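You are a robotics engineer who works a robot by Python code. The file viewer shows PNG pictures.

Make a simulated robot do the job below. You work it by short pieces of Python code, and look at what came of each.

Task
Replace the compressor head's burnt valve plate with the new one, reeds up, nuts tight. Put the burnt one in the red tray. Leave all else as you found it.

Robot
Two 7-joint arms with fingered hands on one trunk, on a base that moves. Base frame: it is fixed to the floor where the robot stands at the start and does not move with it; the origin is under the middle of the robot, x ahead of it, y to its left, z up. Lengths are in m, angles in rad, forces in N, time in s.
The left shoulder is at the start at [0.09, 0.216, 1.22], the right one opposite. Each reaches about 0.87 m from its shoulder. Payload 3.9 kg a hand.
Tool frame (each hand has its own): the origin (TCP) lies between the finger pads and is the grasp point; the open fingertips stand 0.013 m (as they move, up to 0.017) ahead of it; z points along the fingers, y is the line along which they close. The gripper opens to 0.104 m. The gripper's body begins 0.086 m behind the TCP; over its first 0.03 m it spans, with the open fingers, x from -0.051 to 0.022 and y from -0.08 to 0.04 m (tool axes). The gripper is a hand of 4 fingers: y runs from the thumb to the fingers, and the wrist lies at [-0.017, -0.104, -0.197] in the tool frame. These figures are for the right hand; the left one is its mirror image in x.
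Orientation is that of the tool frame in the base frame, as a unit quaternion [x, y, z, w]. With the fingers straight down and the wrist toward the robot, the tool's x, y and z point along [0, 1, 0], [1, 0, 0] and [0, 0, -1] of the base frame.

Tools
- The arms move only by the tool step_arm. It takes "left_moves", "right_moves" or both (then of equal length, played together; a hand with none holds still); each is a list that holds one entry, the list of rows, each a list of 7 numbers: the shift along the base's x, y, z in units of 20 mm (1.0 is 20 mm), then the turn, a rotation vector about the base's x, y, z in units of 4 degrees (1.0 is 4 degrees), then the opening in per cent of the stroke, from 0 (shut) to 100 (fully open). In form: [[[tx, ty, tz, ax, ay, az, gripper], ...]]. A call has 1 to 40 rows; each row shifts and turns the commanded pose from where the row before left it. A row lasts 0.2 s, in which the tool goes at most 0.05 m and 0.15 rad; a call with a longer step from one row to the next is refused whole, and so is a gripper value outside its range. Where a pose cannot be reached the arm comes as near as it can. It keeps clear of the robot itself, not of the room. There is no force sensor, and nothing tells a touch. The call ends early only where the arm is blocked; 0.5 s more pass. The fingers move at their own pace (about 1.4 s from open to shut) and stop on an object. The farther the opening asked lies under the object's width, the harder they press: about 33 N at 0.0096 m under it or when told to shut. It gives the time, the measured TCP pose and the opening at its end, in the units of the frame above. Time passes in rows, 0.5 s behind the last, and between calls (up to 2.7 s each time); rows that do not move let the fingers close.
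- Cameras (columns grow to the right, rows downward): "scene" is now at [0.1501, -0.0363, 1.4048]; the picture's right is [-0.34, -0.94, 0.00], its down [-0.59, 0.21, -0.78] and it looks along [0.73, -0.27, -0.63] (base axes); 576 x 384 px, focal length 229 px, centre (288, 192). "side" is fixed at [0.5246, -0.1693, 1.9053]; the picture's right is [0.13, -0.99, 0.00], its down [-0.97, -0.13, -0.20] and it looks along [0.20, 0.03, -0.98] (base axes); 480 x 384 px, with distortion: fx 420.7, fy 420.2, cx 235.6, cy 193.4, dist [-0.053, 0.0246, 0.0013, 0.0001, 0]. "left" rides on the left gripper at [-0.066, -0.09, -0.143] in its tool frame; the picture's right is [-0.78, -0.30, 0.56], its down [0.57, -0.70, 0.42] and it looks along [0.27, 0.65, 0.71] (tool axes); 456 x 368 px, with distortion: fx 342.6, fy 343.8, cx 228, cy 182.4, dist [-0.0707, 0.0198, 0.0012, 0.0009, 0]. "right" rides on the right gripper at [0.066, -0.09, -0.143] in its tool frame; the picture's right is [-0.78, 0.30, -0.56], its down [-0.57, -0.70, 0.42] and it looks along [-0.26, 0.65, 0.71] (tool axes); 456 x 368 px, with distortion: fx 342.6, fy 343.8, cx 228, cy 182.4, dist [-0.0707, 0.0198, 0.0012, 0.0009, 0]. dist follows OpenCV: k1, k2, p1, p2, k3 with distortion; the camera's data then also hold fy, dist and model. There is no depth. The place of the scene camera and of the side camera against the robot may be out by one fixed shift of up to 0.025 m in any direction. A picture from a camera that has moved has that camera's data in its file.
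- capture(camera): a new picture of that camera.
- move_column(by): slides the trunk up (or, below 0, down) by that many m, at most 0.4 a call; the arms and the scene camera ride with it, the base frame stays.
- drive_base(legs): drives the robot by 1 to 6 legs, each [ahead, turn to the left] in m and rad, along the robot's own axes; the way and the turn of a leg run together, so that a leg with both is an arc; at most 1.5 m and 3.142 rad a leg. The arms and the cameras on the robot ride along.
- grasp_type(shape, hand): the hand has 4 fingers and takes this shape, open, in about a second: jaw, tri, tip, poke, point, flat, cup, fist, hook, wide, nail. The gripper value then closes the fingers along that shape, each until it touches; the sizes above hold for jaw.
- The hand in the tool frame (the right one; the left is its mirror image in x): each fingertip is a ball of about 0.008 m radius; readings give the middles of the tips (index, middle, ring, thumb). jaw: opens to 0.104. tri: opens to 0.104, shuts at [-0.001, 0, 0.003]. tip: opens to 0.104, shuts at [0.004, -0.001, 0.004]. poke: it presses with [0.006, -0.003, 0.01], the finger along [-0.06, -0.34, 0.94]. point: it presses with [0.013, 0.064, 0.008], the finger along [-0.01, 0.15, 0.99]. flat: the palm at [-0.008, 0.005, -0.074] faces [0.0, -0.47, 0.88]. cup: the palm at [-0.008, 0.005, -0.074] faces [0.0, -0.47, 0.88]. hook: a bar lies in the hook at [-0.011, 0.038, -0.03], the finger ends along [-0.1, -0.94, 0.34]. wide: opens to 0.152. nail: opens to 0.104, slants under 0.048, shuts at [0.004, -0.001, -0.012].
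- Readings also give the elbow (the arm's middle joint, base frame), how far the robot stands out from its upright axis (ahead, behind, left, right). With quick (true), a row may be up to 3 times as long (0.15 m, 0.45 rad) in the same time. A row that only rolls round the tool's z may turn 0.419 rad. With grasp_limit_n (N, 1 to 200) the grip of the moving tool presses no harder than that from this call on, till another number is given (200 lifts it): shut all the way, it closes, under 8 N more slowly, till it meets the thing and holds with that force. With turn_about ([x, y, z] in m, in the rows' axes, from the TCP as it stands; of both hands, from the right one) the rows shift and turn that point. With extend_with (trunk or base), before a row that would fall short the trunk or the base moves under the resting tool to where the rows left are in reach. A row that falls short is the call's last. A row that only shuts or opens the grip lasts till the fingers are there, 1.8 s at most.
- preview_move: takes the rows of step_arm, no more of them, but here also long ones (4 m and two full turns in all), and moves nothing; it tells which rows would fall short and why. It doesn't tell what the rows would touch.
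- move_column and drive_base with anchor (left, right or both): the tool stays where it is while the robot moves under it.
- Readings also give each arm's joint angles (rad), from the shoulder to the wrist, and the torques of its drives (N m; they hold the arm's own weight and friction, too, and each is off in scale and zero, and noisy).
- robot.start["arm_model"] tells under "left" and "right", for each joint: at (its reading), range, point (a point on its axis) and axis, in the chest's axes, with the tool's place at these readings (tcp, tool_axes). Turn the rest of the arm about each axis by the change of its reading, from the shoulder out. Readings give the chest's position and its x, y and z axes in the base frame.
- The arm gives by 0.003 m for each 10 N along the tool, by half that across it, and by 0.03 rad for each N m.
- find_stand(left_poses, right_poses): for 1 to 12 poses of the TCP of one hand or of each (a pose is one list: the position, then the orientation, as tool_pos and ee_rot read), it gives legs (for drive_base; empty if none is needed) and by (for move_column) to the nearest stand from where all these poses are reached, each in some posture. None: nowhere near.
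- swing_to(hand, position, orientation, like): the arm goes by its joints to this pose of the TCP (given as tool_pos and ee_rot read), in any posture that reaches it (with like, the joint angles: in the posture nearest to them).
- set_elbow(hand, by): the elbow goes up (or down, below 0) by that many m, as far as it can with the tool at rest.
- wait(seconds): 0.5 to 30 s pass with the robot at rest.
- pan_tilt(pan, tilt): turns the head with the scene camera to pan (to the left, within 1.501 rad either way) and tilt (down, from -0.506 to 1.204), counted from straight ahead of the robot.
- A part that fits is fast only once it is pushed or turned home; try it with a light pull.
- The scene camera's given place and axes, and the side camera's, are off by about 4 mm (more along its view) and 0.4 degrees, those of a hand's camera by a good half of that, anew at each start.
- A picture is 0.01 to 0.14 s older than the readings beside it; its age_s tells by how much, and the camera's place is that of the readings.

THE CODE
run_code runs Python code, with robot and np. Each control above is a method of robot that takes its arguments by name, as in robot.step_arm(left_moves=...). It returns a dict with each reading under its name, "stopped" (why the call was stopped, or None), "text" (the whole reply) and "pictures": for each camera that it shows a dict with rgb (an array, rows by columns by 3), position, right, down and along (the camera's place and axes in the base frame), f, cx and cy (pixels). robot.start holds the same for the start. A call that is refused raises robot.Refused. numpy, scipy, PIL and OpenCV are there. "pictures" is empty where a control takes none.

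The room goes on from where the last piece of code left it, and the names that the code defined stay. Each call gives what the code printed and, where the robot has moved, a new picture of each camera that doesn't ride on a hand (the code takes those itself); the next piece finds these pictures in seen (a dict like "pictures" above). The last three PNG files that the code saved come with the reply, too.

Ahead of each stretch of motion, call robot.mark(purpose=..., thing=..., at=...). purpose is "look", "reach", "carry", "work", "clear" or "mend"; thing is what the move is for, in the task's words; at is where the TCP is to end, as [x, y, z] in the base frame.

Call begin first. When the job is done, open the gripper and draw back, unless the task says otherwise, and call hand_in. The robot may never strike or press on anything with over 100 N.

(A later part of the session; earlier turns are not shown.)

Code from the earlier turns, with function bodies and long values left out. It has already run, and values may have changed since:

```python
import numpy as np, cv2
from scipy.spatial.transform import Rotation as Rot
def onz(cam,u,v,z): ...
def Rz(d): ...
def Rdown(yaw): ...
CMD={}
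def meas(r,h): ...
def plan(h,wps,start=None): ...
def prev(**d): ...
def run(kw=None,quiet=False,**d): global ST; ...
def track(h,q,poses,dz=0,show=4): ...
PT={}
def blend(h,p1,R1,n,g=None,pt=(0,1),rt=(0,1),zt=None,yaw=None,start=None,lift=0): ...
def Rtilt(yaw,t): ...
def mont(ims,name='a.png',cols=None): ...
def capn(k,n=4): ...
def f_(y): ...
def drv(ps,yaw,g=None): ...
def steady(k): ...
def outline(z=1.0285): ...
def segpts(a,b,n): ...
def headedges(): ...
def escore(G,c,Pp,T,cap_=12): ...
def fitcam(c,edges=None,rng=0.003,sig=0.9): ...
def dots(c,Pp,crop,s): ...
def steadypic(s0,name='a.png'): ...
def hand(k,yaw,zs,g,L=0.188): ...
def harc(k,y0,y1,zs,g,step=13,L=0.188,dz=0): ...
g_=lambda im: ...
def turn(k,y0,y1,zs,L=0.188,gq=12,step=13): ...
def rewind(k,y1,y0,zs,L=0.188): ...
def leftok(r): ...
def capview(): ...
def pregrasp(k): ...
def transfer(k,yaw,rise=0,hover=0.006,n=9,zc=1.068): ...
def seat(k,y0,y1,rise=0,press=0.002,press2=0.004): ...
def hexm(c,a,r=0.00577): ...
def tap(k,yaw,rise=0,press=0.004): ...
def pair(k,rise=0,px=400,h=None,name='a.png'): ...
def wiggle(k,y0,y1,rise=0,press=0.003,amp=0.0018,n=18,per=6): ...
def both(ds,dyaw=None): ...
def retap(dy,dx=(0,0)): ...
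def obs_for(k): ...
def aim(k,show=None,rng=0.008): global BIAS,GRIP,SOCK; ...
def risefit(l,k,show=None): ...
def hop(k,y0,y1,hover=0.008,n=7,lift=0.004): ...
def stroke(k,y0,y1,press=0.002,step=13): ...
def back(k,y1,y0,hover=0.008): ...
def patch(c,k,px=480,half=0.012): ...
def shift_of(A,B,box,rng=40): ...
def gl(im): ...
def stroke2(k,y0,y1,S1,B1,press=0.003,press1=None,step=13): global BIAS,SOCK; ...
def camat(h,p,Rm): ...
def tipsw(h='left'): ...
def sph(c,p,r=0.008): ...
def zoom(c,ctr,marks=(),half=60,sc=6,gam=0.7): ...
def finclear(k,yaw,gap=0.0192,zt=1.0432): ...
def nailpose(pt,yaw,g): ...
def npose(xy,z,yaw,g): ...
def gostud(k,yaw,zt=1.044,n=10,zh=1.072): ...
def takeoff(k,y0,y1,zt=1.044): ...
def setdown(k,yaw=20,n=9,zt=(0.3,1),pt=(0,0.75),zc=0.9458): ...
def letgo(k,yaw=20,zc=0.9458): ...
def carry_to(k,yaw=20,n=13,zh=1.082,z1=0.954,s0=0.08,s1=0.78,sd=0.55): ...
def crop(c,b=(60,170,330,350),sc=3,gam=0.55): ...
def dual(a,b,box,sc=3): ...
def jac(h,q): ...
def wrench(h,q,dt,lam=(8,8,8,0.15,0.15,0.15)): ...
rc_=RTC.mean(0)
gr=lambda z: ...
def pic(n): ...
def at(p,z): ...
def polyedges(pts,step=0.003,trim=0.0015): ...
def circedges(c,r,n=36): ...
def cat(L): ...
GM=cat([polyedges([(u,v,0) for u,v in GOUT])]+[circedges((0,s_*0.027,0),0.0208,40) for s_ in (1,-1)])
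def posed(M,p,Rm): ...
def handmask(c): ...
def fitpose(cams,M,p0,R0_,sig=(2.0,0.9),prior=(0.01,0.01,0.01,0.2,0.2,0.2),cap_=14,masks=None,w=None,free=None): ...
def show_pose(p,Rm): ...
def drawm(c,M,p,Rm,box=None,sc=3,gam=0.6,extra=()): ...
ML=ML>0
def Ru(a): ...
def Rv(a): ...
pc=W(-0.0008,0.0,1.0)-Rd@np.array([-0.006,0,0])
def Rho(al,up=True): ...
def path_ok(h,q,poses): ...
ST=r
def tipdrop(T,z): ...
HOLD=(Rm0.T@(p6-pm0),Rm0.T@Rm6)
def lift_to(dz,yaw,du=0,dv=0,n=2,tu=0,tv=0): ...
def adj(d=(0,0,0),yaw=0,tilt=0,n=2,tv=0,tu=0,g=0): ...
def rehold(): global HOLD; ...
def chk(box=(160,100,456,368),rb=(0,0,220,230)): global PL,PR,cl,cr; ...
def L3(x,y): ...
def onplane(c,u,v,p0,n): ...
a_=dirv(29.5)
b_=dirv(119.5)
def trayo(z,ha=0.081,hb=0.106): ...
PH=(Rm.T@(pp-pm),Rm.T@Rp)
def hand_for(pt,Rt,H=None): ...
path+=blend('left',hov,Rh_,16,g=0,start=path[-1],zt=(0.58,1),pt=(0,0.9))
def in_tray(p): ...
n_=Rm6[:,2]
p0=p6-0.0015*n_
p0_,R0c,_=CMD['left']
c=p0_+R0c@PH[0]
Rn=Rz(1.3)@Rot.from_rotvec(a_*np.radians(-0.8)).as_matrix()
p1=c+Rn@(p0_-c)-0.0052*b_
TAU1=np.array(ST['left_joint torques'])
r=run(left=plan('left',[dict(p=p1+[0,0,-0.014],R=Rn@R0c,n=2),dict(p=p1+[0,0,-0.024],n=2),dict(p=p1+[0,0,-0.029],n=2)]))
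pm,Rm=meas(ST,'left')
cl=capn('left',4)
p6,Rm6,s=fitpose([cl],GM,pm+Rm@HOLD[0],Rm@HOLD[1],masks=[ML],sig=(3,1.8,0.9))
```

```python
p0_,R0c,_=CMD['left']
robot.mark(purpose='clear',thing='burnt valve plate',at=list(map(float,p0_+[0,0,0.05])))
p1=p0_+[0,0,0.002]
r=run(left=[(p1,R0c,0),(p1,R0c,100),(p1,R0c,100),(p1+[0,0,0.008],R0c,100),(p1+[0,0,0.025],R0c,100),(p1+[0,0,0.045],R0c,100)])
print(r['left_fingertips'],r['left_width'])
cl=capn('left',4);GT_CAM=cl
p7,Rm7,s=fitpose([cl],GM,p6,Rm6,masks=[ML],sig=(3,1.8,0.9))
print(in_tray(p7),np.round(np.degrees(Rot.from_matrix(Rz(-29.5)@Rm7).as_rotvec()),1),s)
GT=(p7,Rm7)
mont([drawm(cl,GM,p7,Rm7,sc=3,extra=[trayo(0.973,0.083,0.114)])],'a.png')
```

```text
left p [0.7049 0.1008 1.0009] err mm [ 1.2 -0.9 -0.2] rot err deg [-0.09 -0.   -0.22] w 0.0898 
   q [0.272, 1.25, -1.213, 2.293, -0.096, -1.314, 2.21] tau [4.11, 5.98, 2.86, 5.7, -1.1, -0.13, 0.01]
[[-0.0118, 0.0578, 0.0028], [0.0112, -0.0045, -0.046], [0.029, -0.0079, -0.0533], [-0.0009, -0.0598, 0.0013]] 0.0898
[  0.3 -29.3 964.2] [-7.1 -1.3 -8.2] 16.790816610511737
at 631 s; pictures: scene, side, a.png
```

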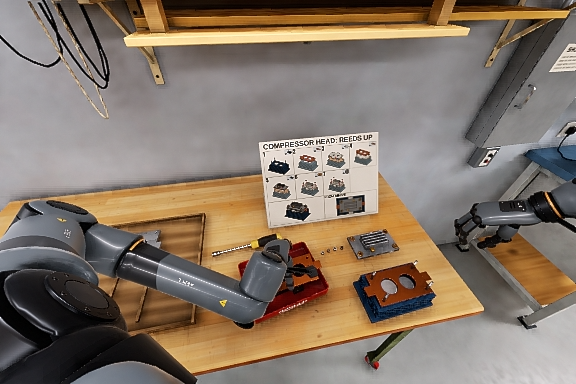

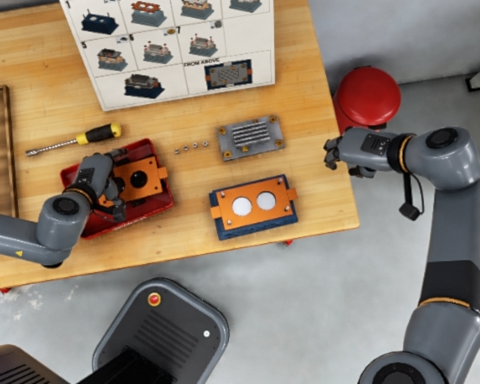

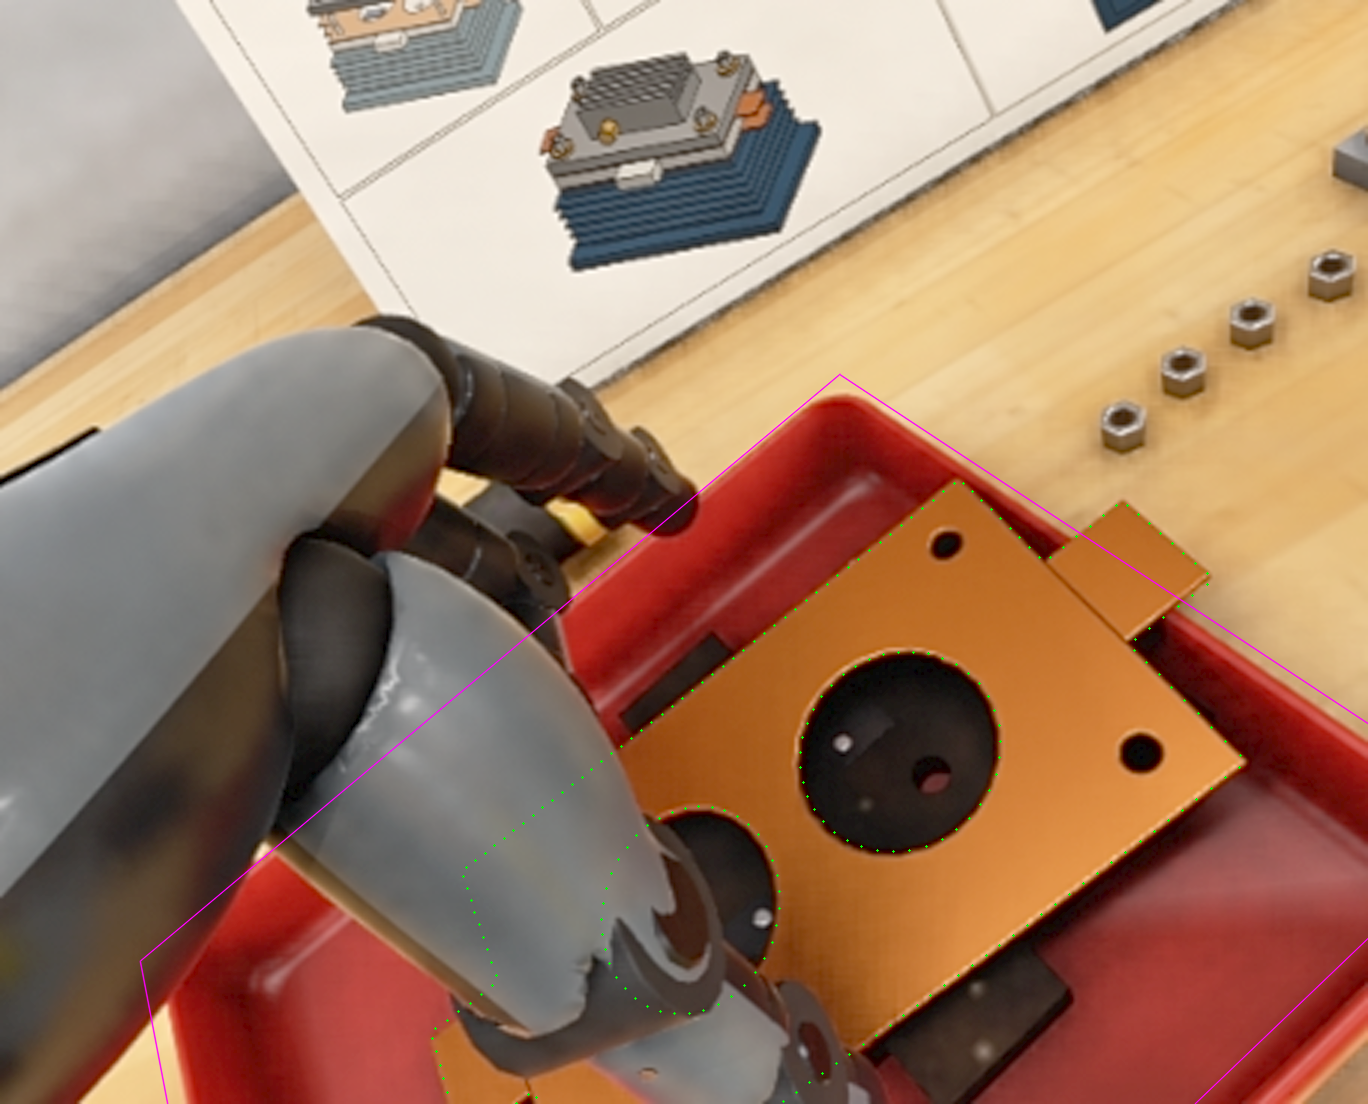

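```python
print(PT)
print([j['range'] for j in robot.start['arm_model']['left']['joints']] if 'joints' in robot.start['arm_model']['left'] else robot.start['arm_model']['left'].keys())
pA,pB,pC,pD=map(np.array,[(0.6464,0.5993,0.971),(0.7848,0.6433,0.9555),(0.8106,0.5646,0.955),(0.6724,0.5199,0.970)])
NC=(pA+pB+pC+pD)/4
for yaw in (89,-91):
    pth=blend('left',NC+[0,0,0.06],Rdown(yaw),18,g=100,yaw=yaw-11,lift=0.03)
    print(yaw);prev(left=pth)
cs=capn('scene');mont([zoom(cs,NC,half=50,sc=8)],'a.png')
```

```text
{'bBL': array([0.8744, 0.1933, 0.9456]), 'bBR': array([ 0.9964, -0.2088,  0.9456]), 'cBL': array([ 0.6977, -0.1093,  1.0286]), 'cBR': array([ 0.7503, -0.2468,  1.0286]), 'cFL': array([ 0.6185, -0.1395,  1.0285]), 'cFR': array([ 0.6711, -0.2771,  1.0285]), 'hA': array([0.6616, 0.5906, 0.9707]), 'hB': array([0.779 , 0.6295, 0.9571]), 'hC': array([0.7973, 0.5726, 0.9565]), 'hD': array([0.6801, 0.5341, 0.97  ]), 'nBL': array([ 0.6907, -0.124 ,  1.0416]), 'nBR': array([ 0.7348, -0.2398,  1.0415]), 'nFL': array([ 0.6348, -0.1453,  1.0416]), 'nFR': array([ 0.6788, -0.2611,  1.0416]), 'pA': array([0.6472, 0.5991, 0.9712]), 'pB': array([0.7864, 0.6447, 0.9551]), 'pC': array([0.8127, 0.5654, 0.9544]), 'pD': array([0.6731, 0.5198, 0.9698]), 'rail1': array([0.6525, 0.8037, 0.9505]), 'rail2': array([0.6807, 0.7191, 0.9503]), 'tc': array([ 0.6771, -0.4407,  0.9375]), 'trF': array([0.9052, 0.4397, 0.9562]), 'trN': array([0.5463, 0.323 , 0.9559]), 'hang': array([0.78  , 0.4392, 0.9769]), 'pCb': array([0.8109, 0.5674, 0.9439]), 'tb1': array([0.7272, 0.5373, 0.9637]), 'tb2': array([0.7575, 0.5464, 0.9608]), 'tb3': array([0.762 , 0.5325, 0.9592]), 'tb4': array([0.732 , 0.5223, 0.9628]), 'tb4b': array([0.7318, 0.5216, 0.9556]), 'tb5': array([0.6976, 0.63  , 0.966 ]), 'tb6': array([0.7266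, 0.6408, 0.9621]), 'bTL': array([1.0186, 0.2377, 1.204 ]), 'bTR': array([ 1.1434, -0.1664,  1.204 ]), 'f1R': array([ 0.7181, -0.2236,  1.0545]), 'f2R': array([ 0.7088, -0.227 ,  1.0545]), 'f3R': array([ 0.6994, -0.2305,  1.0545]), 'f4R': array([ 0.6901, -0.2341,  1.0545]), 'f5R': array([ 0.6809, -0.2375,  1.0544]), 'gRF': array([ 0.7082, -0.2815,  1.0312]), 's10': array([ 0.7311, -0.2398,  1.0892]), 's11': array([ 0.7395, -0.2354,  1.0527]), 'tBL': array([ 0.7335, -0.1576,  1.0176]), 'tBR': array([ 0.7445, -0.1865,  1.0174])}
dict_keys(['at', 'range', 'point', 'axis', 'slides', 'tcp', 'tool_axes'])
89
every row is in reach
left fingertips at the last pose, as now bent (base frame): [[0.741, 0.639, 1.02], [0.717, 0.578, 1.069], [0.698, 0.575, 1.077], [0.728, 0.522, 1.022]]
-91
every row is in reach
left fingertips at the last pose, as now bent (base frame): [[0.715, 0.524, 1.02], [0.739, 0.585, 1.069], [0.758, 0.588, 1.077], [0.728, 0.642, 1.022]]
at 633 s; pictures: scene, side, a.png
```

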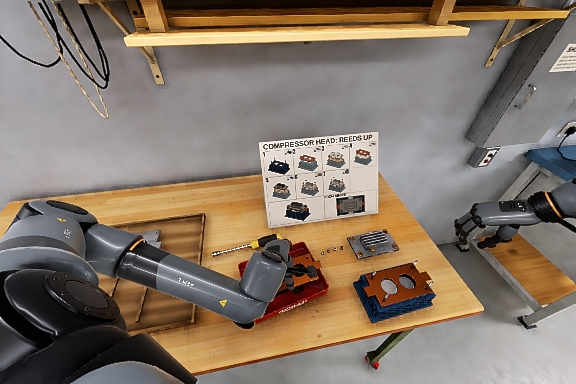

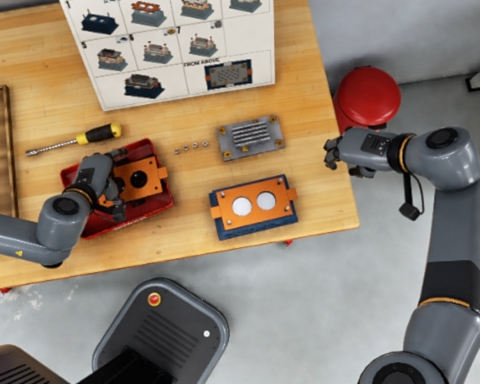

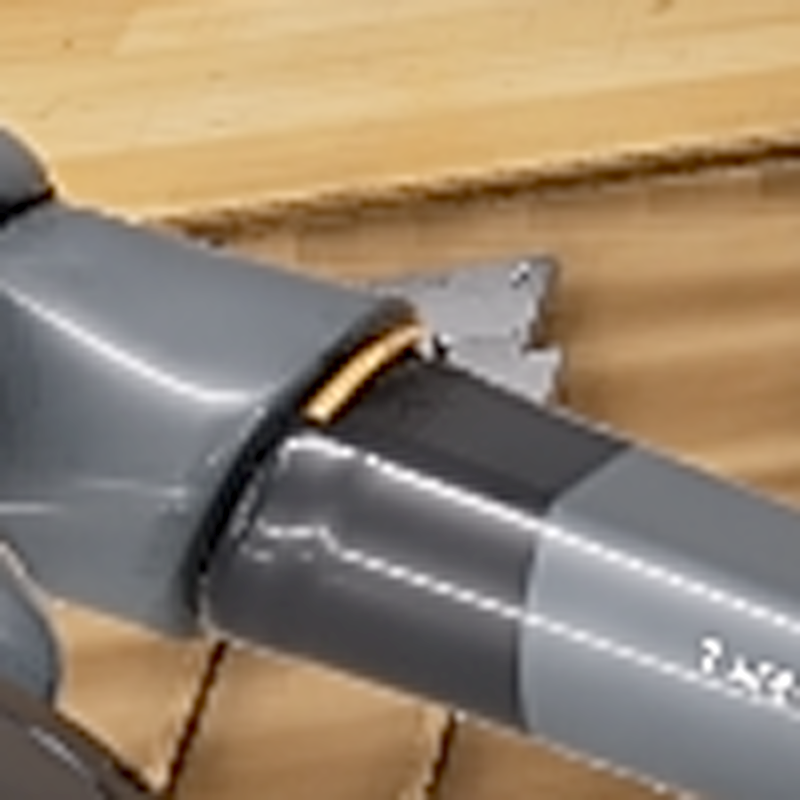

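```python
print(robot.start['arm_model']['left']['range'])
ex=(pB+pC-pA-pD);ex/=np.linalg.norm(ex);ey=(pA+pB-pC-pD);ey-=ex*(ey@ex);ey/=np.linalg.norm(ey);ez=np.cross(ex,ey)
print(ex,ey,ez,np.degrees(np.arctan2(ey[1],ey[0])))
RN={+1:np.c_[ey,-ex,ez],-1:np.c_[-ey,ex,ez]}
q0=np.array(ST['left_joint angles'])
for sgn in (1,-1):
    Rh_=RN[sgn]@Rtilt(-19,1.0)
    yaw=(89 if sgn>0 else -91)-11
    pth=blend('left',NC+[0,0,0.05],Rh_,18,g=100,yaw=yaw,lift=0.03)+[(NC,Rh_,100)]
    print(sgn);q=track('left',q0,pth,show=3)
    pth2=blend('left',at(pc,1.07),Rtilt(2,1),24,g=0,yaw=-yaw-9,start=(NC+[0,0,0.1],Rh_,0))
    q=track('left',q,pth2,show=6)
```

```text
[[-1.15192, 2.96706], [-0.40143, 2.56563], [-2.56563, 2.56563], [0.03491, 2.51327], [-2.86234, 2.86234], [-2.00713, 2.00713], [-3.00197, 3.00197]]
[ 0.947   0.3037 -0.1044] [-0.3045  0.9525  0.0083] [0.102  0.024  0.9945] 107.73027488802764
1
   2 [-0.11  1.18 -0.8   2.35 -0.1  -1.4   2.05] 0.0
   5 [-0.44  1.04 -0.41  2.38 -0.07 -1.49  1.91] 0.0
   8 [-0.58  0.78 -0.08  2.32 -0.04 -1.58  1.72] 0.0
   11 [-0.51  0.55  0.2   2.14 -0.04 -1.68  1.53] 0.0
   14 [-0.34  0.45  0.43  1.89 -0.1  -1.72  1.39] 0.0
   17 [-0.16  0.38  0.61  1.66 -0.24 -1.69  1.27] 0.0
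   18 [-0.13  0.32  0.62  1.54 -0.3  -1.56  1.3 ] 0.0
   5 [ 0.04 -0.14  0.64  2.05 -0.72 -1.66  0.82] 0.0
   11 [-0.22 -0.12 -0.19  2.18 -0.81 -1.75  1.04] 0.0001
   17 [ 0.04 -0.15 -0.61  1.86 -0.77 -1.77  1.13] 0.0001
   23 [ 0.43 -0.11 -0.81  1.55 -0.42 -1.75  1.29] 0.0
-1
   2 [-0.1   1.46 -0.85  2.36 -0.13 -1.    2.03] 0.0
   5 [-0.33  1.98 -0.72  2.18 -0.75 -0.36  2.72] 0.0
   6 [ 0.06  2.04 -1.01  2.06 -1.55 -0.16  2.97] 0.171
   7 [-0.87  2.54 -0.35  1.91 -1.63 -0.63  2.97] 0.3129
   8 [-0.99  2.54 -0.4   1.81 -1.68 -0.82  2.97] 0.2946
   9 [-1.1   2.54 -0.43  1.69 -1.75 -0.98  2.97] 0.2922
   10 [-1.12  2.54 -0.44  1.57 -1.83 -1.08  2.97] 0.3098
   11 [-1.12  2.54 -0.43  1.46 -1.91 -1.16  2.97] 0.358
   12 [-1.12  2.54 -0.42  1.34 -1.99 -1.25  2.97] 0.4124
   13 [-1.12  2.54 -0.4   1.24 -2.06 -1.32  2.97] 0.4647
   14 [-1.12  2.54 -0.37  1.15 -2.14 -1.39  2.97] 0.5116
   15 [-1.12  2.51 -0.32  1.07 -2.23 -1.43  2.97] 0.5456
   16 [-1.12  2.46 -0.26  1.   -2.31 -1.45  2.97] 0.5695
   17 [-1.12  2.43 -0.21  0.96 -2.38 -1.46  2.97] 0.5891
   18 [-1.12  2.41 -0.12  0.98 -2.37 -1.4   2.97] 0.6562
   0 [-1.12  2.49 -0.36  0.99 -2.3  -1.53  2.97] 0.5063
   1 [-1.12  2.54 -0.41  1.06 -2.22 -1.5   2.97] 0.4815
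   2 [-1.12  2.54 -0.44  1.14 -2.16 -1.45  2.97] 0.4363
   3 [-1.12  2.54 -0.46  1.24 -2.11 -1.39  2.97] 0.3831
   4 [-1.12  2.54 -0.47  1.35 -2.05 -1.31  2.97] 0.3228
   5 [-1.12  2.54 -0.49  1.47 -1.98 -1.24  2.97] 0.2621
   6 [-1.12  2.54 -0.49  1.61 -1.91 -1.15  2.97] 0.2348
   7 [-1.01  2.54 -0.47  1.74 -1.87 -1.02  2.97] 0.2273
   8 [-0.9   2.54 -0.43  1.86 -1.82 -0.87  2.97] 0.2209
   9 [-0.8   2.54 -0.37  1.96 -1.75 -0.71  2.97] 0.2192
   10 [-0.73  2.54 -0.29  2.04 -1.66 -0.53  2.97] 0.2234
   11 [-0.63  2.31 -0.16  2.11 -1.58 -0.15  2.97] 0.1818
   15 [-1.12  2.54  0.54  2.31  0.2  -0.77  2.36] 0.0854
   16 [-1.12  2.54  0.66  2.3   0.37 -0.88  2.38] 0.1671
   17 [-1.12  2.54  0.77  2.28  0.51 -0.97  2.41] 0.24
   18 [-1.12  2.54  0.84  2.25  0.64 -1.04  2.46] 0.306
   19 [-1.12  2.54  0.91  2.22  0.74 -1.1   2.5 ] 0.3652
   20 [-1.12  2.54  0.96  2.19  0.82 -1.15  2.54] 0.4173
   21 [-1.12  2.54  0.99  2.16  0.89 -1.18  2.58] 0.4615
   22 [-1.12  2.54  1.02  2.14  0.95 -1.21  2.61] 0.4971
   23 [-1.12  2.54  1.04  2.13  0.99 -1.23  2.63] 0.5234
at 633 s; pictures: none, as the robot has not moved
```

```python
RNP=RN[1];Rn_=RNP@Rtilt(-20.2,1.0)
def grip_for(pt,Rt,yaw=-20.2,dz=-0.0008):
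    Rh_=Rt@Rtilt(yaw,1.0);mid=np.array([-0.006,-0.0008,0.0021])
    return pt+Rt@np.array([0,0,dz-0.0015])-Rh_@mid,Rh_
NP,Rn_=grip_for(NC,RNP)
robot.mark(purpose='reach',thing='new valve plate',at=list(map(float,NP)))
pth=blend('left',NP+0.035*RNP[:,2],Rn_,17,g=100,yaw=78,lift=0.03)
r=run(left=pth)
PM=cat([polyedges([(u,v,0) for u,v in ((-.042,-.074),(.042,-.074),(.042,-.0157),(.057,-.0157),(.057,.0157),(.042,.0157),(.042,.074),(-.042,.074),(-.042,.0157),(-.057,.0157),(-.057,-.0157),(-.042,-.0157),(-.042,-.074))])]+[circedges((su*.03,sv*.062,0),0.004,12) for su in(-1,1) for sv in (-1,1)])
cl=capn('left',6);NEW0=cl
pn,Rn,s=fitpose([cl],PM,NC,RNP,masks=[ML],sig=(3,1.8,0.9))
print(np.round(RNP.T@(pn-NC)*1e3,1),np.round(np.degrees(Rot.from_matrix(RNP.T@Rn).as_rotvec()),2),s)
T=tipsw()
for t in T[[0,3]]: print(np.round(Rn.T@(t-pn)*1e3,1))
mont([drawm(cl,PM,pn,Rn,sc=3,gam=0.8)],'a.png')
```

```text
left p [0.7262 0.5843 0.9967] err mm [ 0.   0.7 -1.4] rot err deg [-0.07 -0.07 -0.02] w 0.0898 
   q [0.012, 1.897, -1.058, 1.866, 1.049, -0.981, 2.457] tau [2.96, 12.77, 2.26, -2.79, -0.52, -0.53, 0.03]
[-0.1 -0.6  0.1] [-0.21 -0.02  0.52] 16.58849502900237
[ 53.5 -26.1  31.4]
[-52.6  25.8  31.2]
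at 638 s; pictures: scene, side, a.png
```

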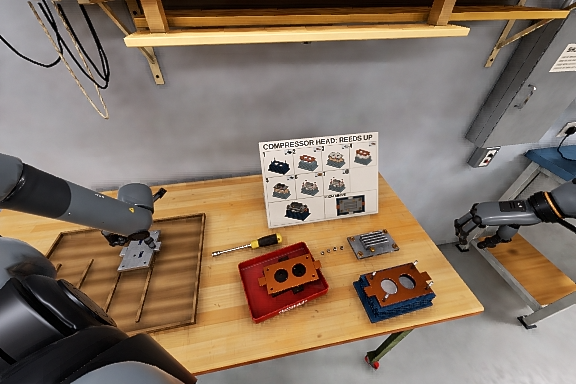

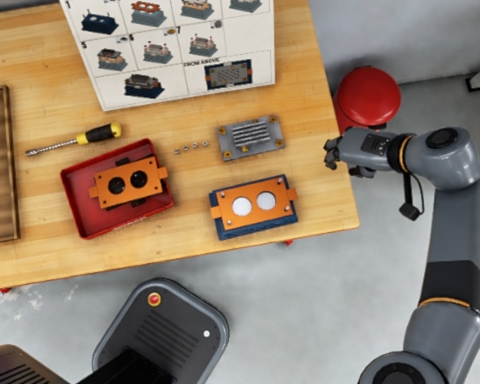

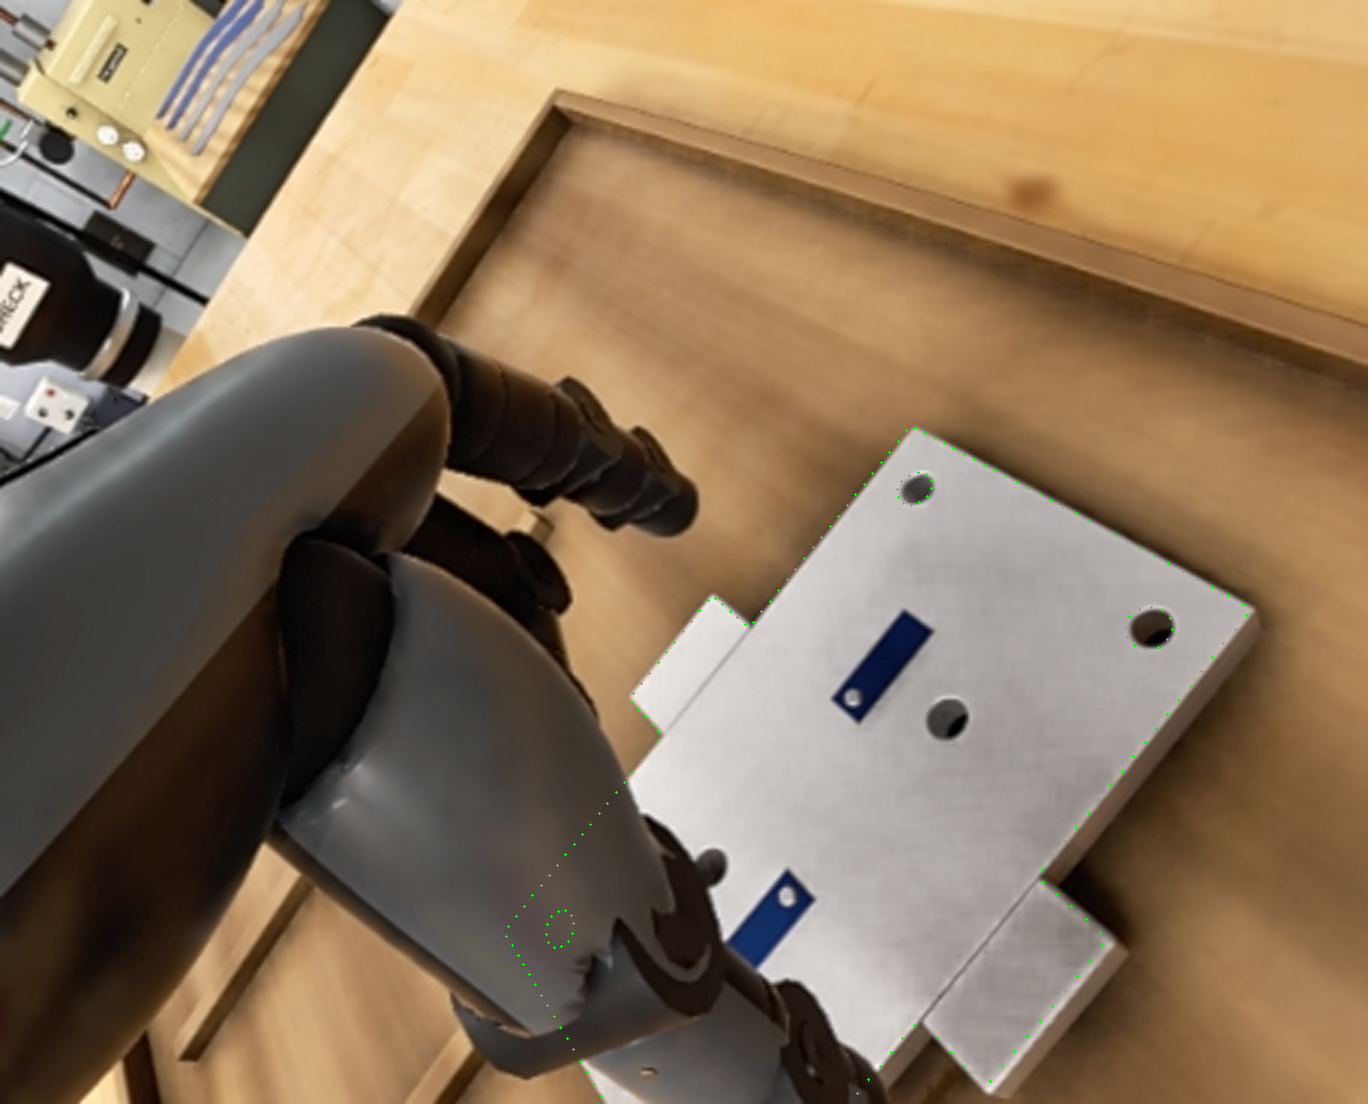

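```python
p0_,R0c,_=CMD['left']
pN=p0_+Rn@np.array([-0.0004,0.0002,-0.0355])
r=run(left=plan('left',[dict(p=pN+0.012*Rn[:,2],n=2),dict(p=pN,n=2)]))
for t in tipsw()[[0,3]]: print(np.round(Rn.T@(t-pn)*1e3,1))
TAU1=np.array(ST['left_joint torques'])
cl=capn('left',3)
pn2,Rn2,s=fitpose([cl],PM,pn,Rn,masks=[ML],sig=(1.8,0.9));print(np.round(Rn.T@(pn2-pn)*1e3,1),np.round(np.degrees(Rot.from_matrix(Rn.T@Rn2).as_rotvec()),2),s)
mont([drawm(cl,PM,pn2,Rn2,sc=3,gam=0.8)],'a.png')
```

```text
left p [0.7221 0.582  0.9625] err mm [-0.5 -0.4 -0.3] rot err deg [ 0.04 -0.07 -0.03] w 0.0898 
   q [0.003, 1.791, -1.066, 1.798, 0.976, -0.991, 2.487] tau [2.29, 13.07, 2.1, -1.88, -0.44, -0.43, -0.02]
[ 52.3 -24.9  -3. ]
[-53.9  26.9  -3.4]
[-1.5 -0.7 -0.8] [ 0.87 -0.02 -0.25] 16.79590830900265
at 642 s; pictures: scene, side, a.png
```

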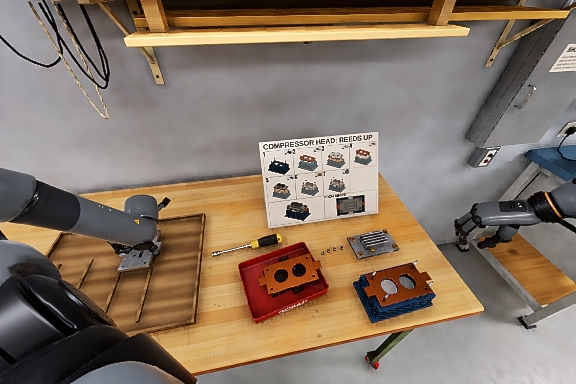

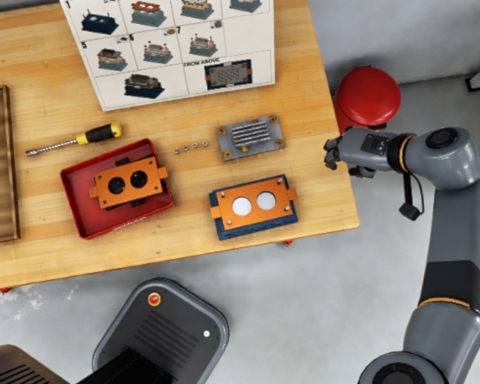

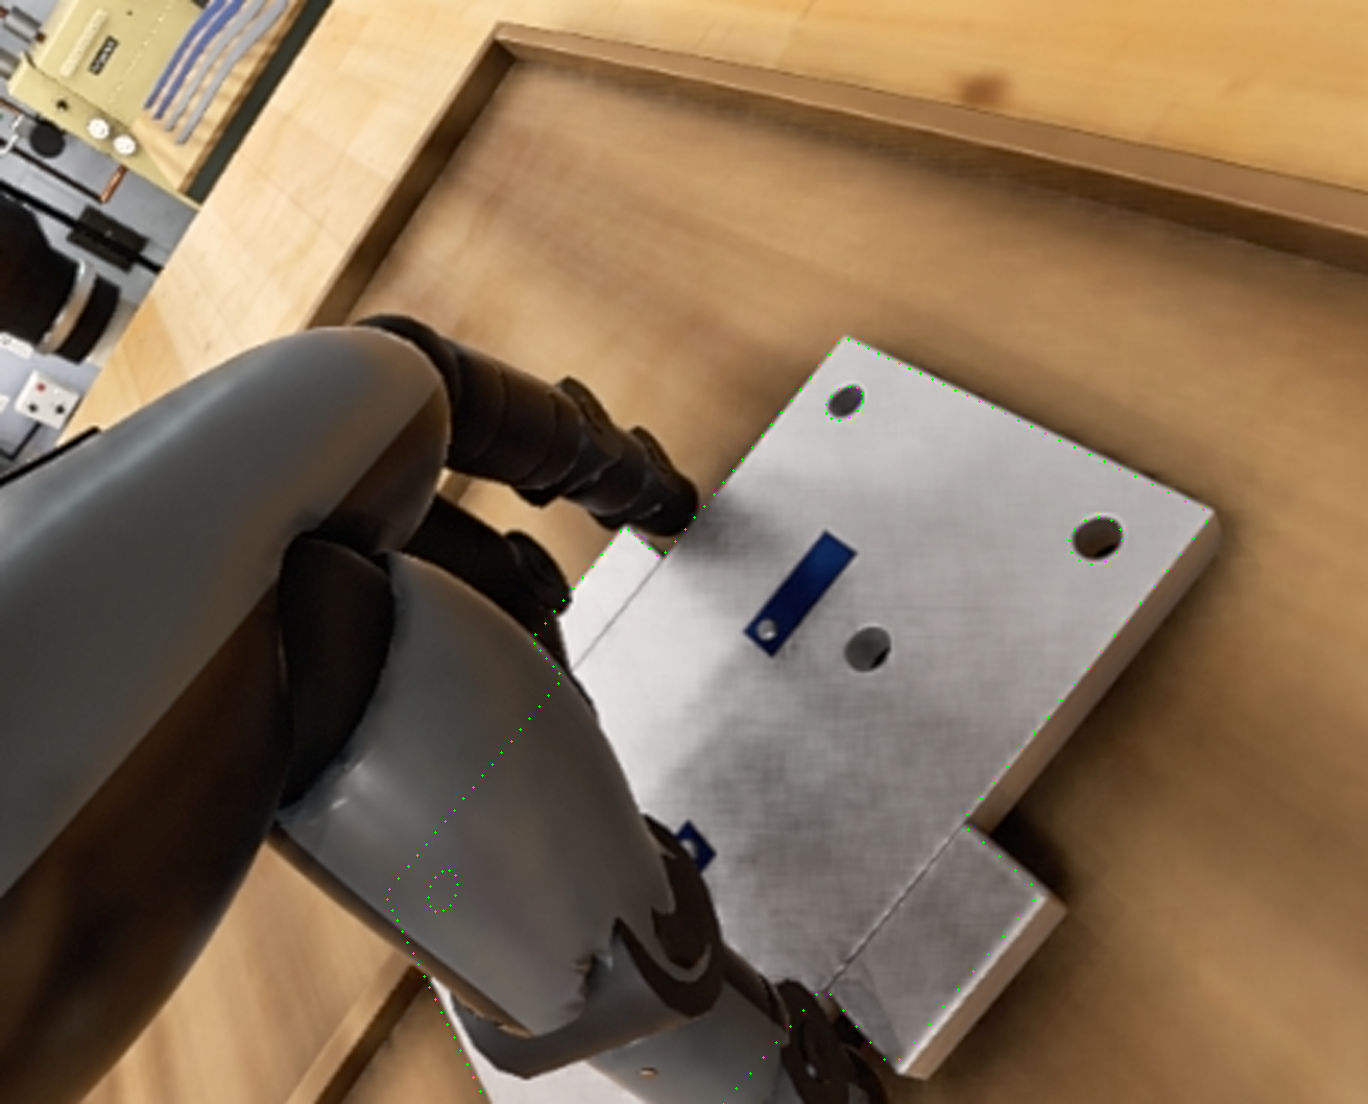

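```python
p0_,R0c,_=CMD['left']
pN2=p0_+Rn@np.array([0,-0.0008,-0.0006])
r=run(left=[(pN2,R0c,100),(pN2,R0c,0),(pN2,R0c,0),(pN2,R0c,0)])
print(r['left_fingertips'],r['left_width'])
for t in tipsw()[[0,3]]: print(np.round(Rn.T@(t-pn)*1e3,1))
print(wrench('left',r['left_joint angles'],np.array(r['left_joint torques'])-TAU1))
cl=capn('left',3)
pn2,Rn2,s=fitpose([cl],PM,pn,Rn,masks=[ML],sig=(3,1.8,0.9));print(np.round(Rn.T@(pn2-pn)*1e3,1),np.round(np.degrees(Rot.from_matrix(Rn.T@Rn2).as_rotvec()),2),s)
pm,Rm=meas(ST,'left');PH=(Rm.T@(pn2-pm),Rm.T@Rn2)
mont([drawm(cl,PM,pn2,Rn2,sc=3,gam=0.8)],'a.png')
```

```text
left p [0.7234 0.5831 0.9638] err mm [0.1 0.5 1.7] rot err deg [-0.2  -0.18 -0.13] w 0.0882 
   q [0.005, 1.789, -1.066, 1.794, 0.981, -0.988, 2.482] tau [1.28, 12.91, 1.02, -2.23, -0.27, -0.67, -0.06]
[[-0.011, 0.0513, 0.0043], [0.0111, -0.0037, -0.0545], [0.0294, -0.0068, -0.0618], [0.0026, -0.0521, 0.0026]] 0.0882
[ 47.1 -23.4  -3.3]
[-44.7  26.1  -2.9]
(array([-0.2 ,  1.76, -1.42,  0.  ,  0.01, -0.01]), array([0.67, 0.58, 0.98, 0.12, 0.12, 0.07]))
[-0.5  0.4 -0.2] [-0.26  0.98 -3.77] 16.69572632623134
at 646 s; pictures: scene, side, a.png
```

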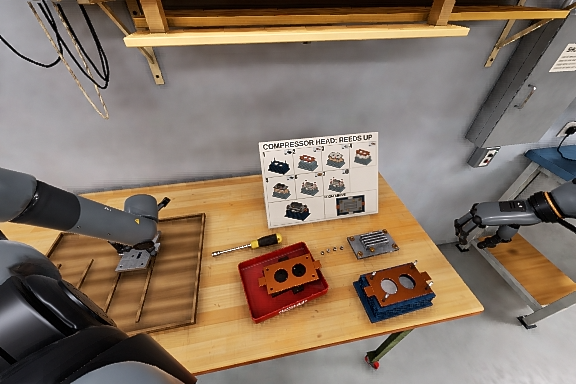

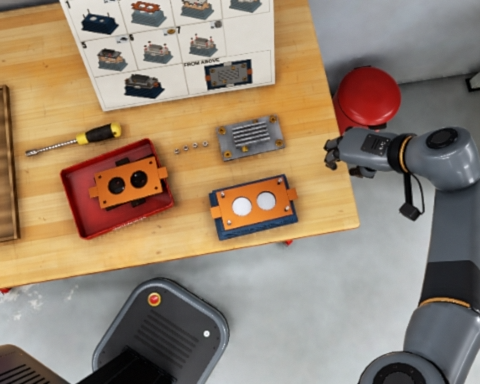

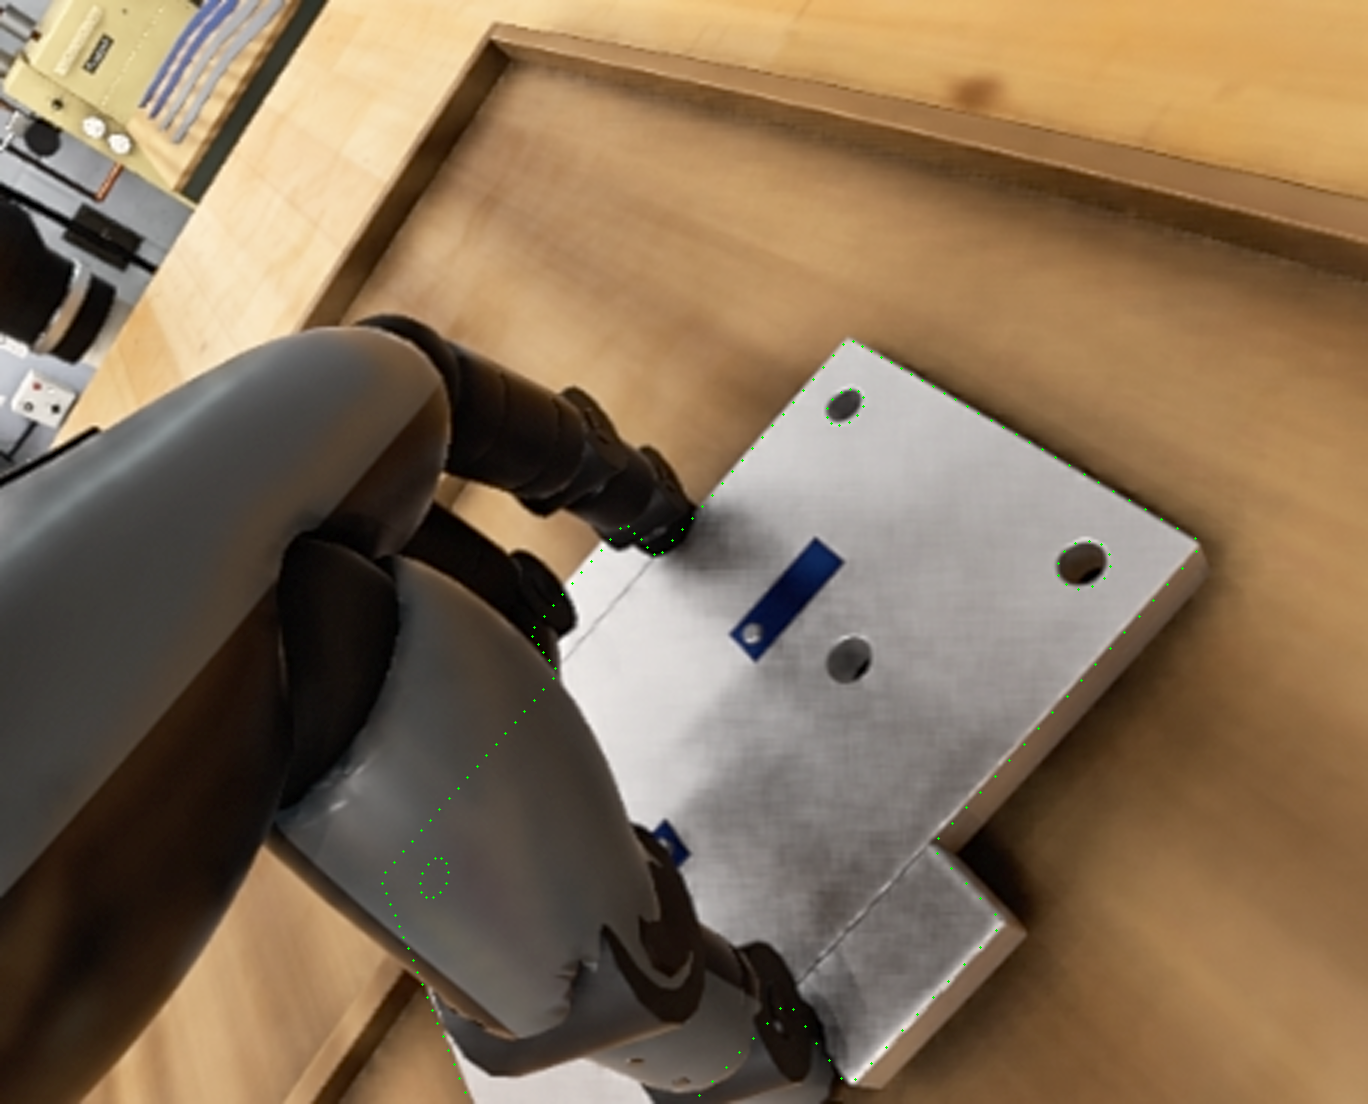

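```python
r=run(left=[(pN2,R0c,0),(pN2,R0c,0)])
print(r['left_fingertips'],r['left_width'])
```

```text
left p [0.7235 0.583  0.9627] err mm [0.2 0.4 0.6] rot err deg [ 0.03 -0.19 -0.14] w 0.0882 
   q [0.003, 1.791, -1.066, 1.794, 0.979, -0.988, 2.482] tau [2.0, 12.53, 1.41, -2.09, -0.31, -0.55, 0.01]
[[-0.011, 0.0513, 0.0043], [0.0113, -0.0028, -0.0572], [0.0298, -0.0051, -0.0639], [0.0024, -0.0522, 0.0029]] 0.0882
at 646 s; pictures: scene, side
```

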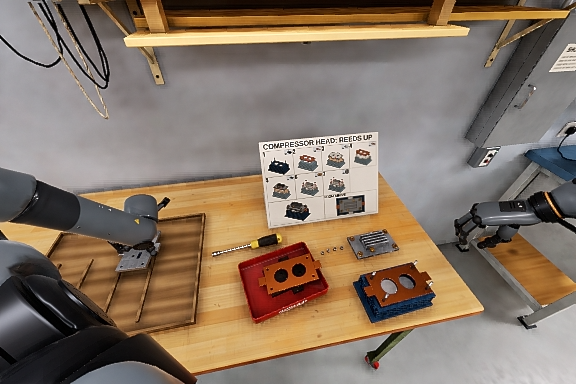

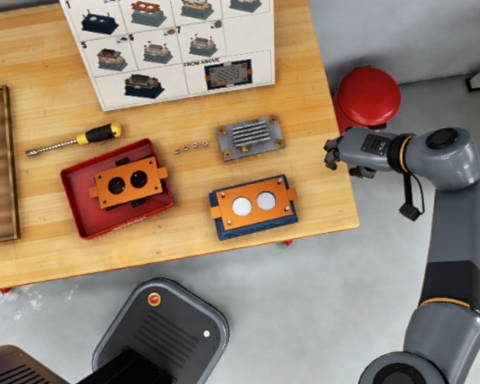

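```python
pN3=pN2+Rn@np.array([0,0,-0.0008])
r=run(left=[(pN2,R0c,96),(pN3,R0c,96),(pN3,R0c,0),(pN3,R0c,0),(pN3,R0c,0)])
print(r['left_fingertips'],r['left_width'])
print(wrench('left',r['left_joint angles'],np.array(r['left_joint torques'])-TAU1))
cl=capn('left',3)
pn2,Rn2,s=fitpose([cl],PM,pn2,Rn2,masks=[ML],sig=(3,1.8,0.9));print(np.round(Rn.T@(pn2-pn)*1e3,1),np.round(np.degrees(Rot.from_matrix(Rn.T@Rn2).as_rotvec()),2),s)
for t in tipsw()[[0,3]]: print(np.round(Rn2.T@(t-pn2)*1e3,1))
pm,Rm=meas(ST,'left');PH=(Rm.T@(pn2-pm),Rm.T@Rn2)
mont([drawm(cl,PM,pn2,Rn2,sc=3,gam=0.8)],'a.png')
```

```text
left p [0.725  0.582  0.9645] err mm [ 1.8 -0.6  3.2] rot err deg [ 0.04 -0.3   0.09] w 0.0929 
   q [0.005, 1.787, -1.065, 1.791, 0.977, -0.993, 2.487] tau [1.75, 11.57, 0.91, -1.31, -0.16, -0.29, -0.16]
[[-0.0125, 0.0525, 0.004], [0.0113, -0.003, -0.0561], [0.03, -0.0055, -0.0631], [0.004, -0.0503, 0.0024]] 0.0929
(array([-0.65,  0.44, -3.09,  0.02,  0.06, -0.07]), array([0.67, 0.58, 0.98, 0.12, 0.12, 0.07]))
[2.2 0.8 0.8] [-1.25  1.17 -3.73] 16.538595935561517
[ 45.8 -24.   -2.3]
[-47.8  21.7  -3.3]
at 652 s; pictures: scene, side, a.png
```

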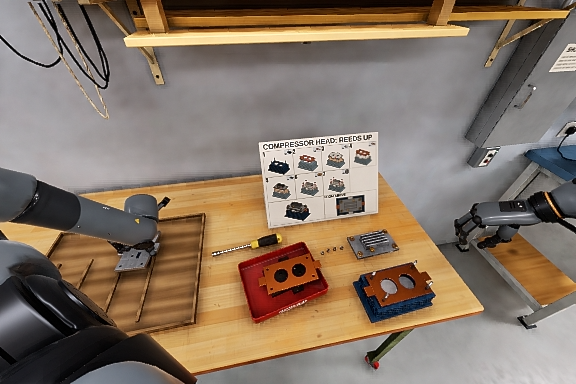

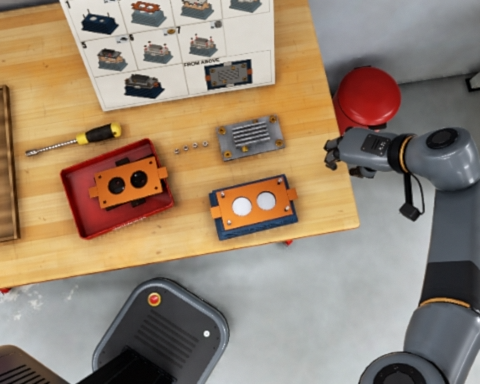

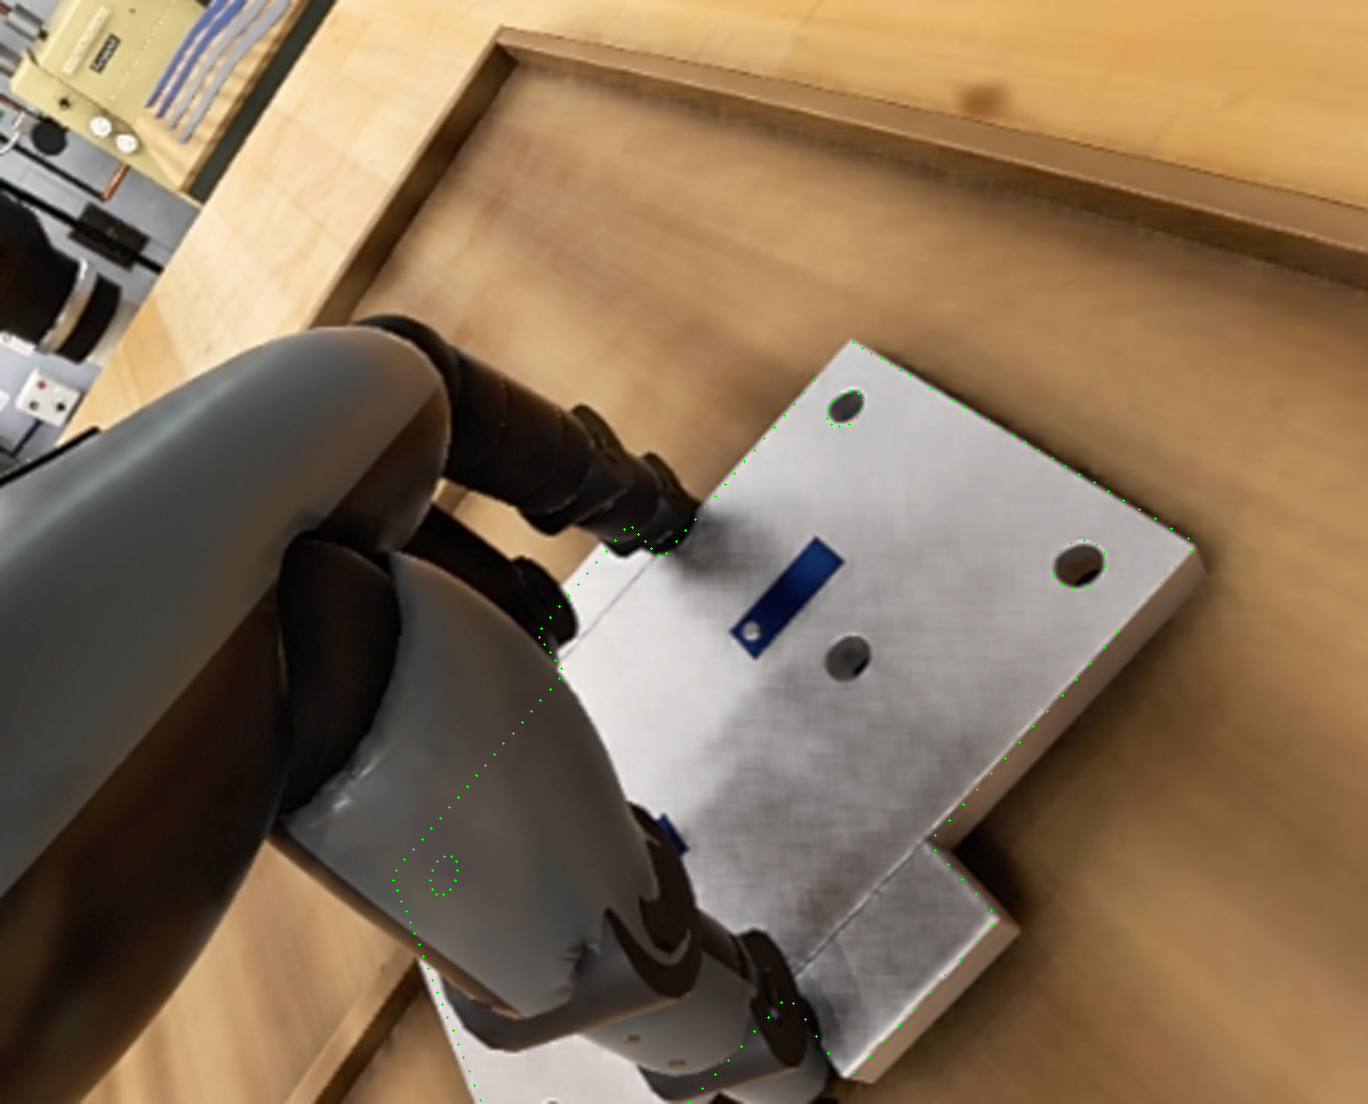

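```python
robot.mark(purpose='carry',thing='new valve plate',at=list(map(float,at(pc,1.0165))))
r=run(left=[(pN3+[0,0,0.005],R0c,0),(pN3+[0,0,0.011],R0c,0),(pN3+[0,0,0.017],R0c,0)])
def chkp(ref=None,show=True,cams=('left',)):
    global cl,PH,PP
    r=ST;print(r['left_fingertips'][0],r['left_fingertips'][3],r['left_width'])
    print(wrench('left',r['left_joint angles'],np.array(r['left_joint torques'])-TAU1)[0])
    pm,Rm=meas(ST,'left');cl=capn('left',4)
    p,R_,s=fitpose([cl],PM,pm+Rm@PH[0],Rm@PH[1],masks=[ML],sig=(3,1.8,0.9))
    print('in hand d',np.round(R_.T@(p-pm-Rm@PH[0])*1e3,1),np.round(np.degrees(Rot.from_matrix((Rm@PH[1]).T@R_).as_rotvec()),2),s,'normal',np.round(np.degrees(R_[:2,2]),1))
    PH=(Rm.T@(p-pm),Rm.T@R_);PP=(p,R_)
    if show: mont([drawm(cl,PM,p,R_,sc=3,gam=0.8)],'a.png')
chkp()
```

```text
left p [0.7222 0.5834 0.9782] err mm [-1.   0.8 -0.1] rot err deg [ 0.03 -0.07 -0.15] w 0.0928 
   q [0.0, 1.841, -1.059, 1.834, 1.007, -0.986, 2.478] tau [3.0, 14.28, 2.54, -2.68, -0.6, -0.81, 0.04]
[-0.0125, 0.0525, 0.004] [0.0029, -0.05, 0.0029] 0.0928
[0.35 0.24 2.84 0.05 0.03 0.07]
in hand d [ 0.4 -1.3 -2.9] [ 1.09 -1.06 -0.14] 16.627036094817395 normal [5.7 1.3]
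at 653 s; pictures: scene, side, a.png
```

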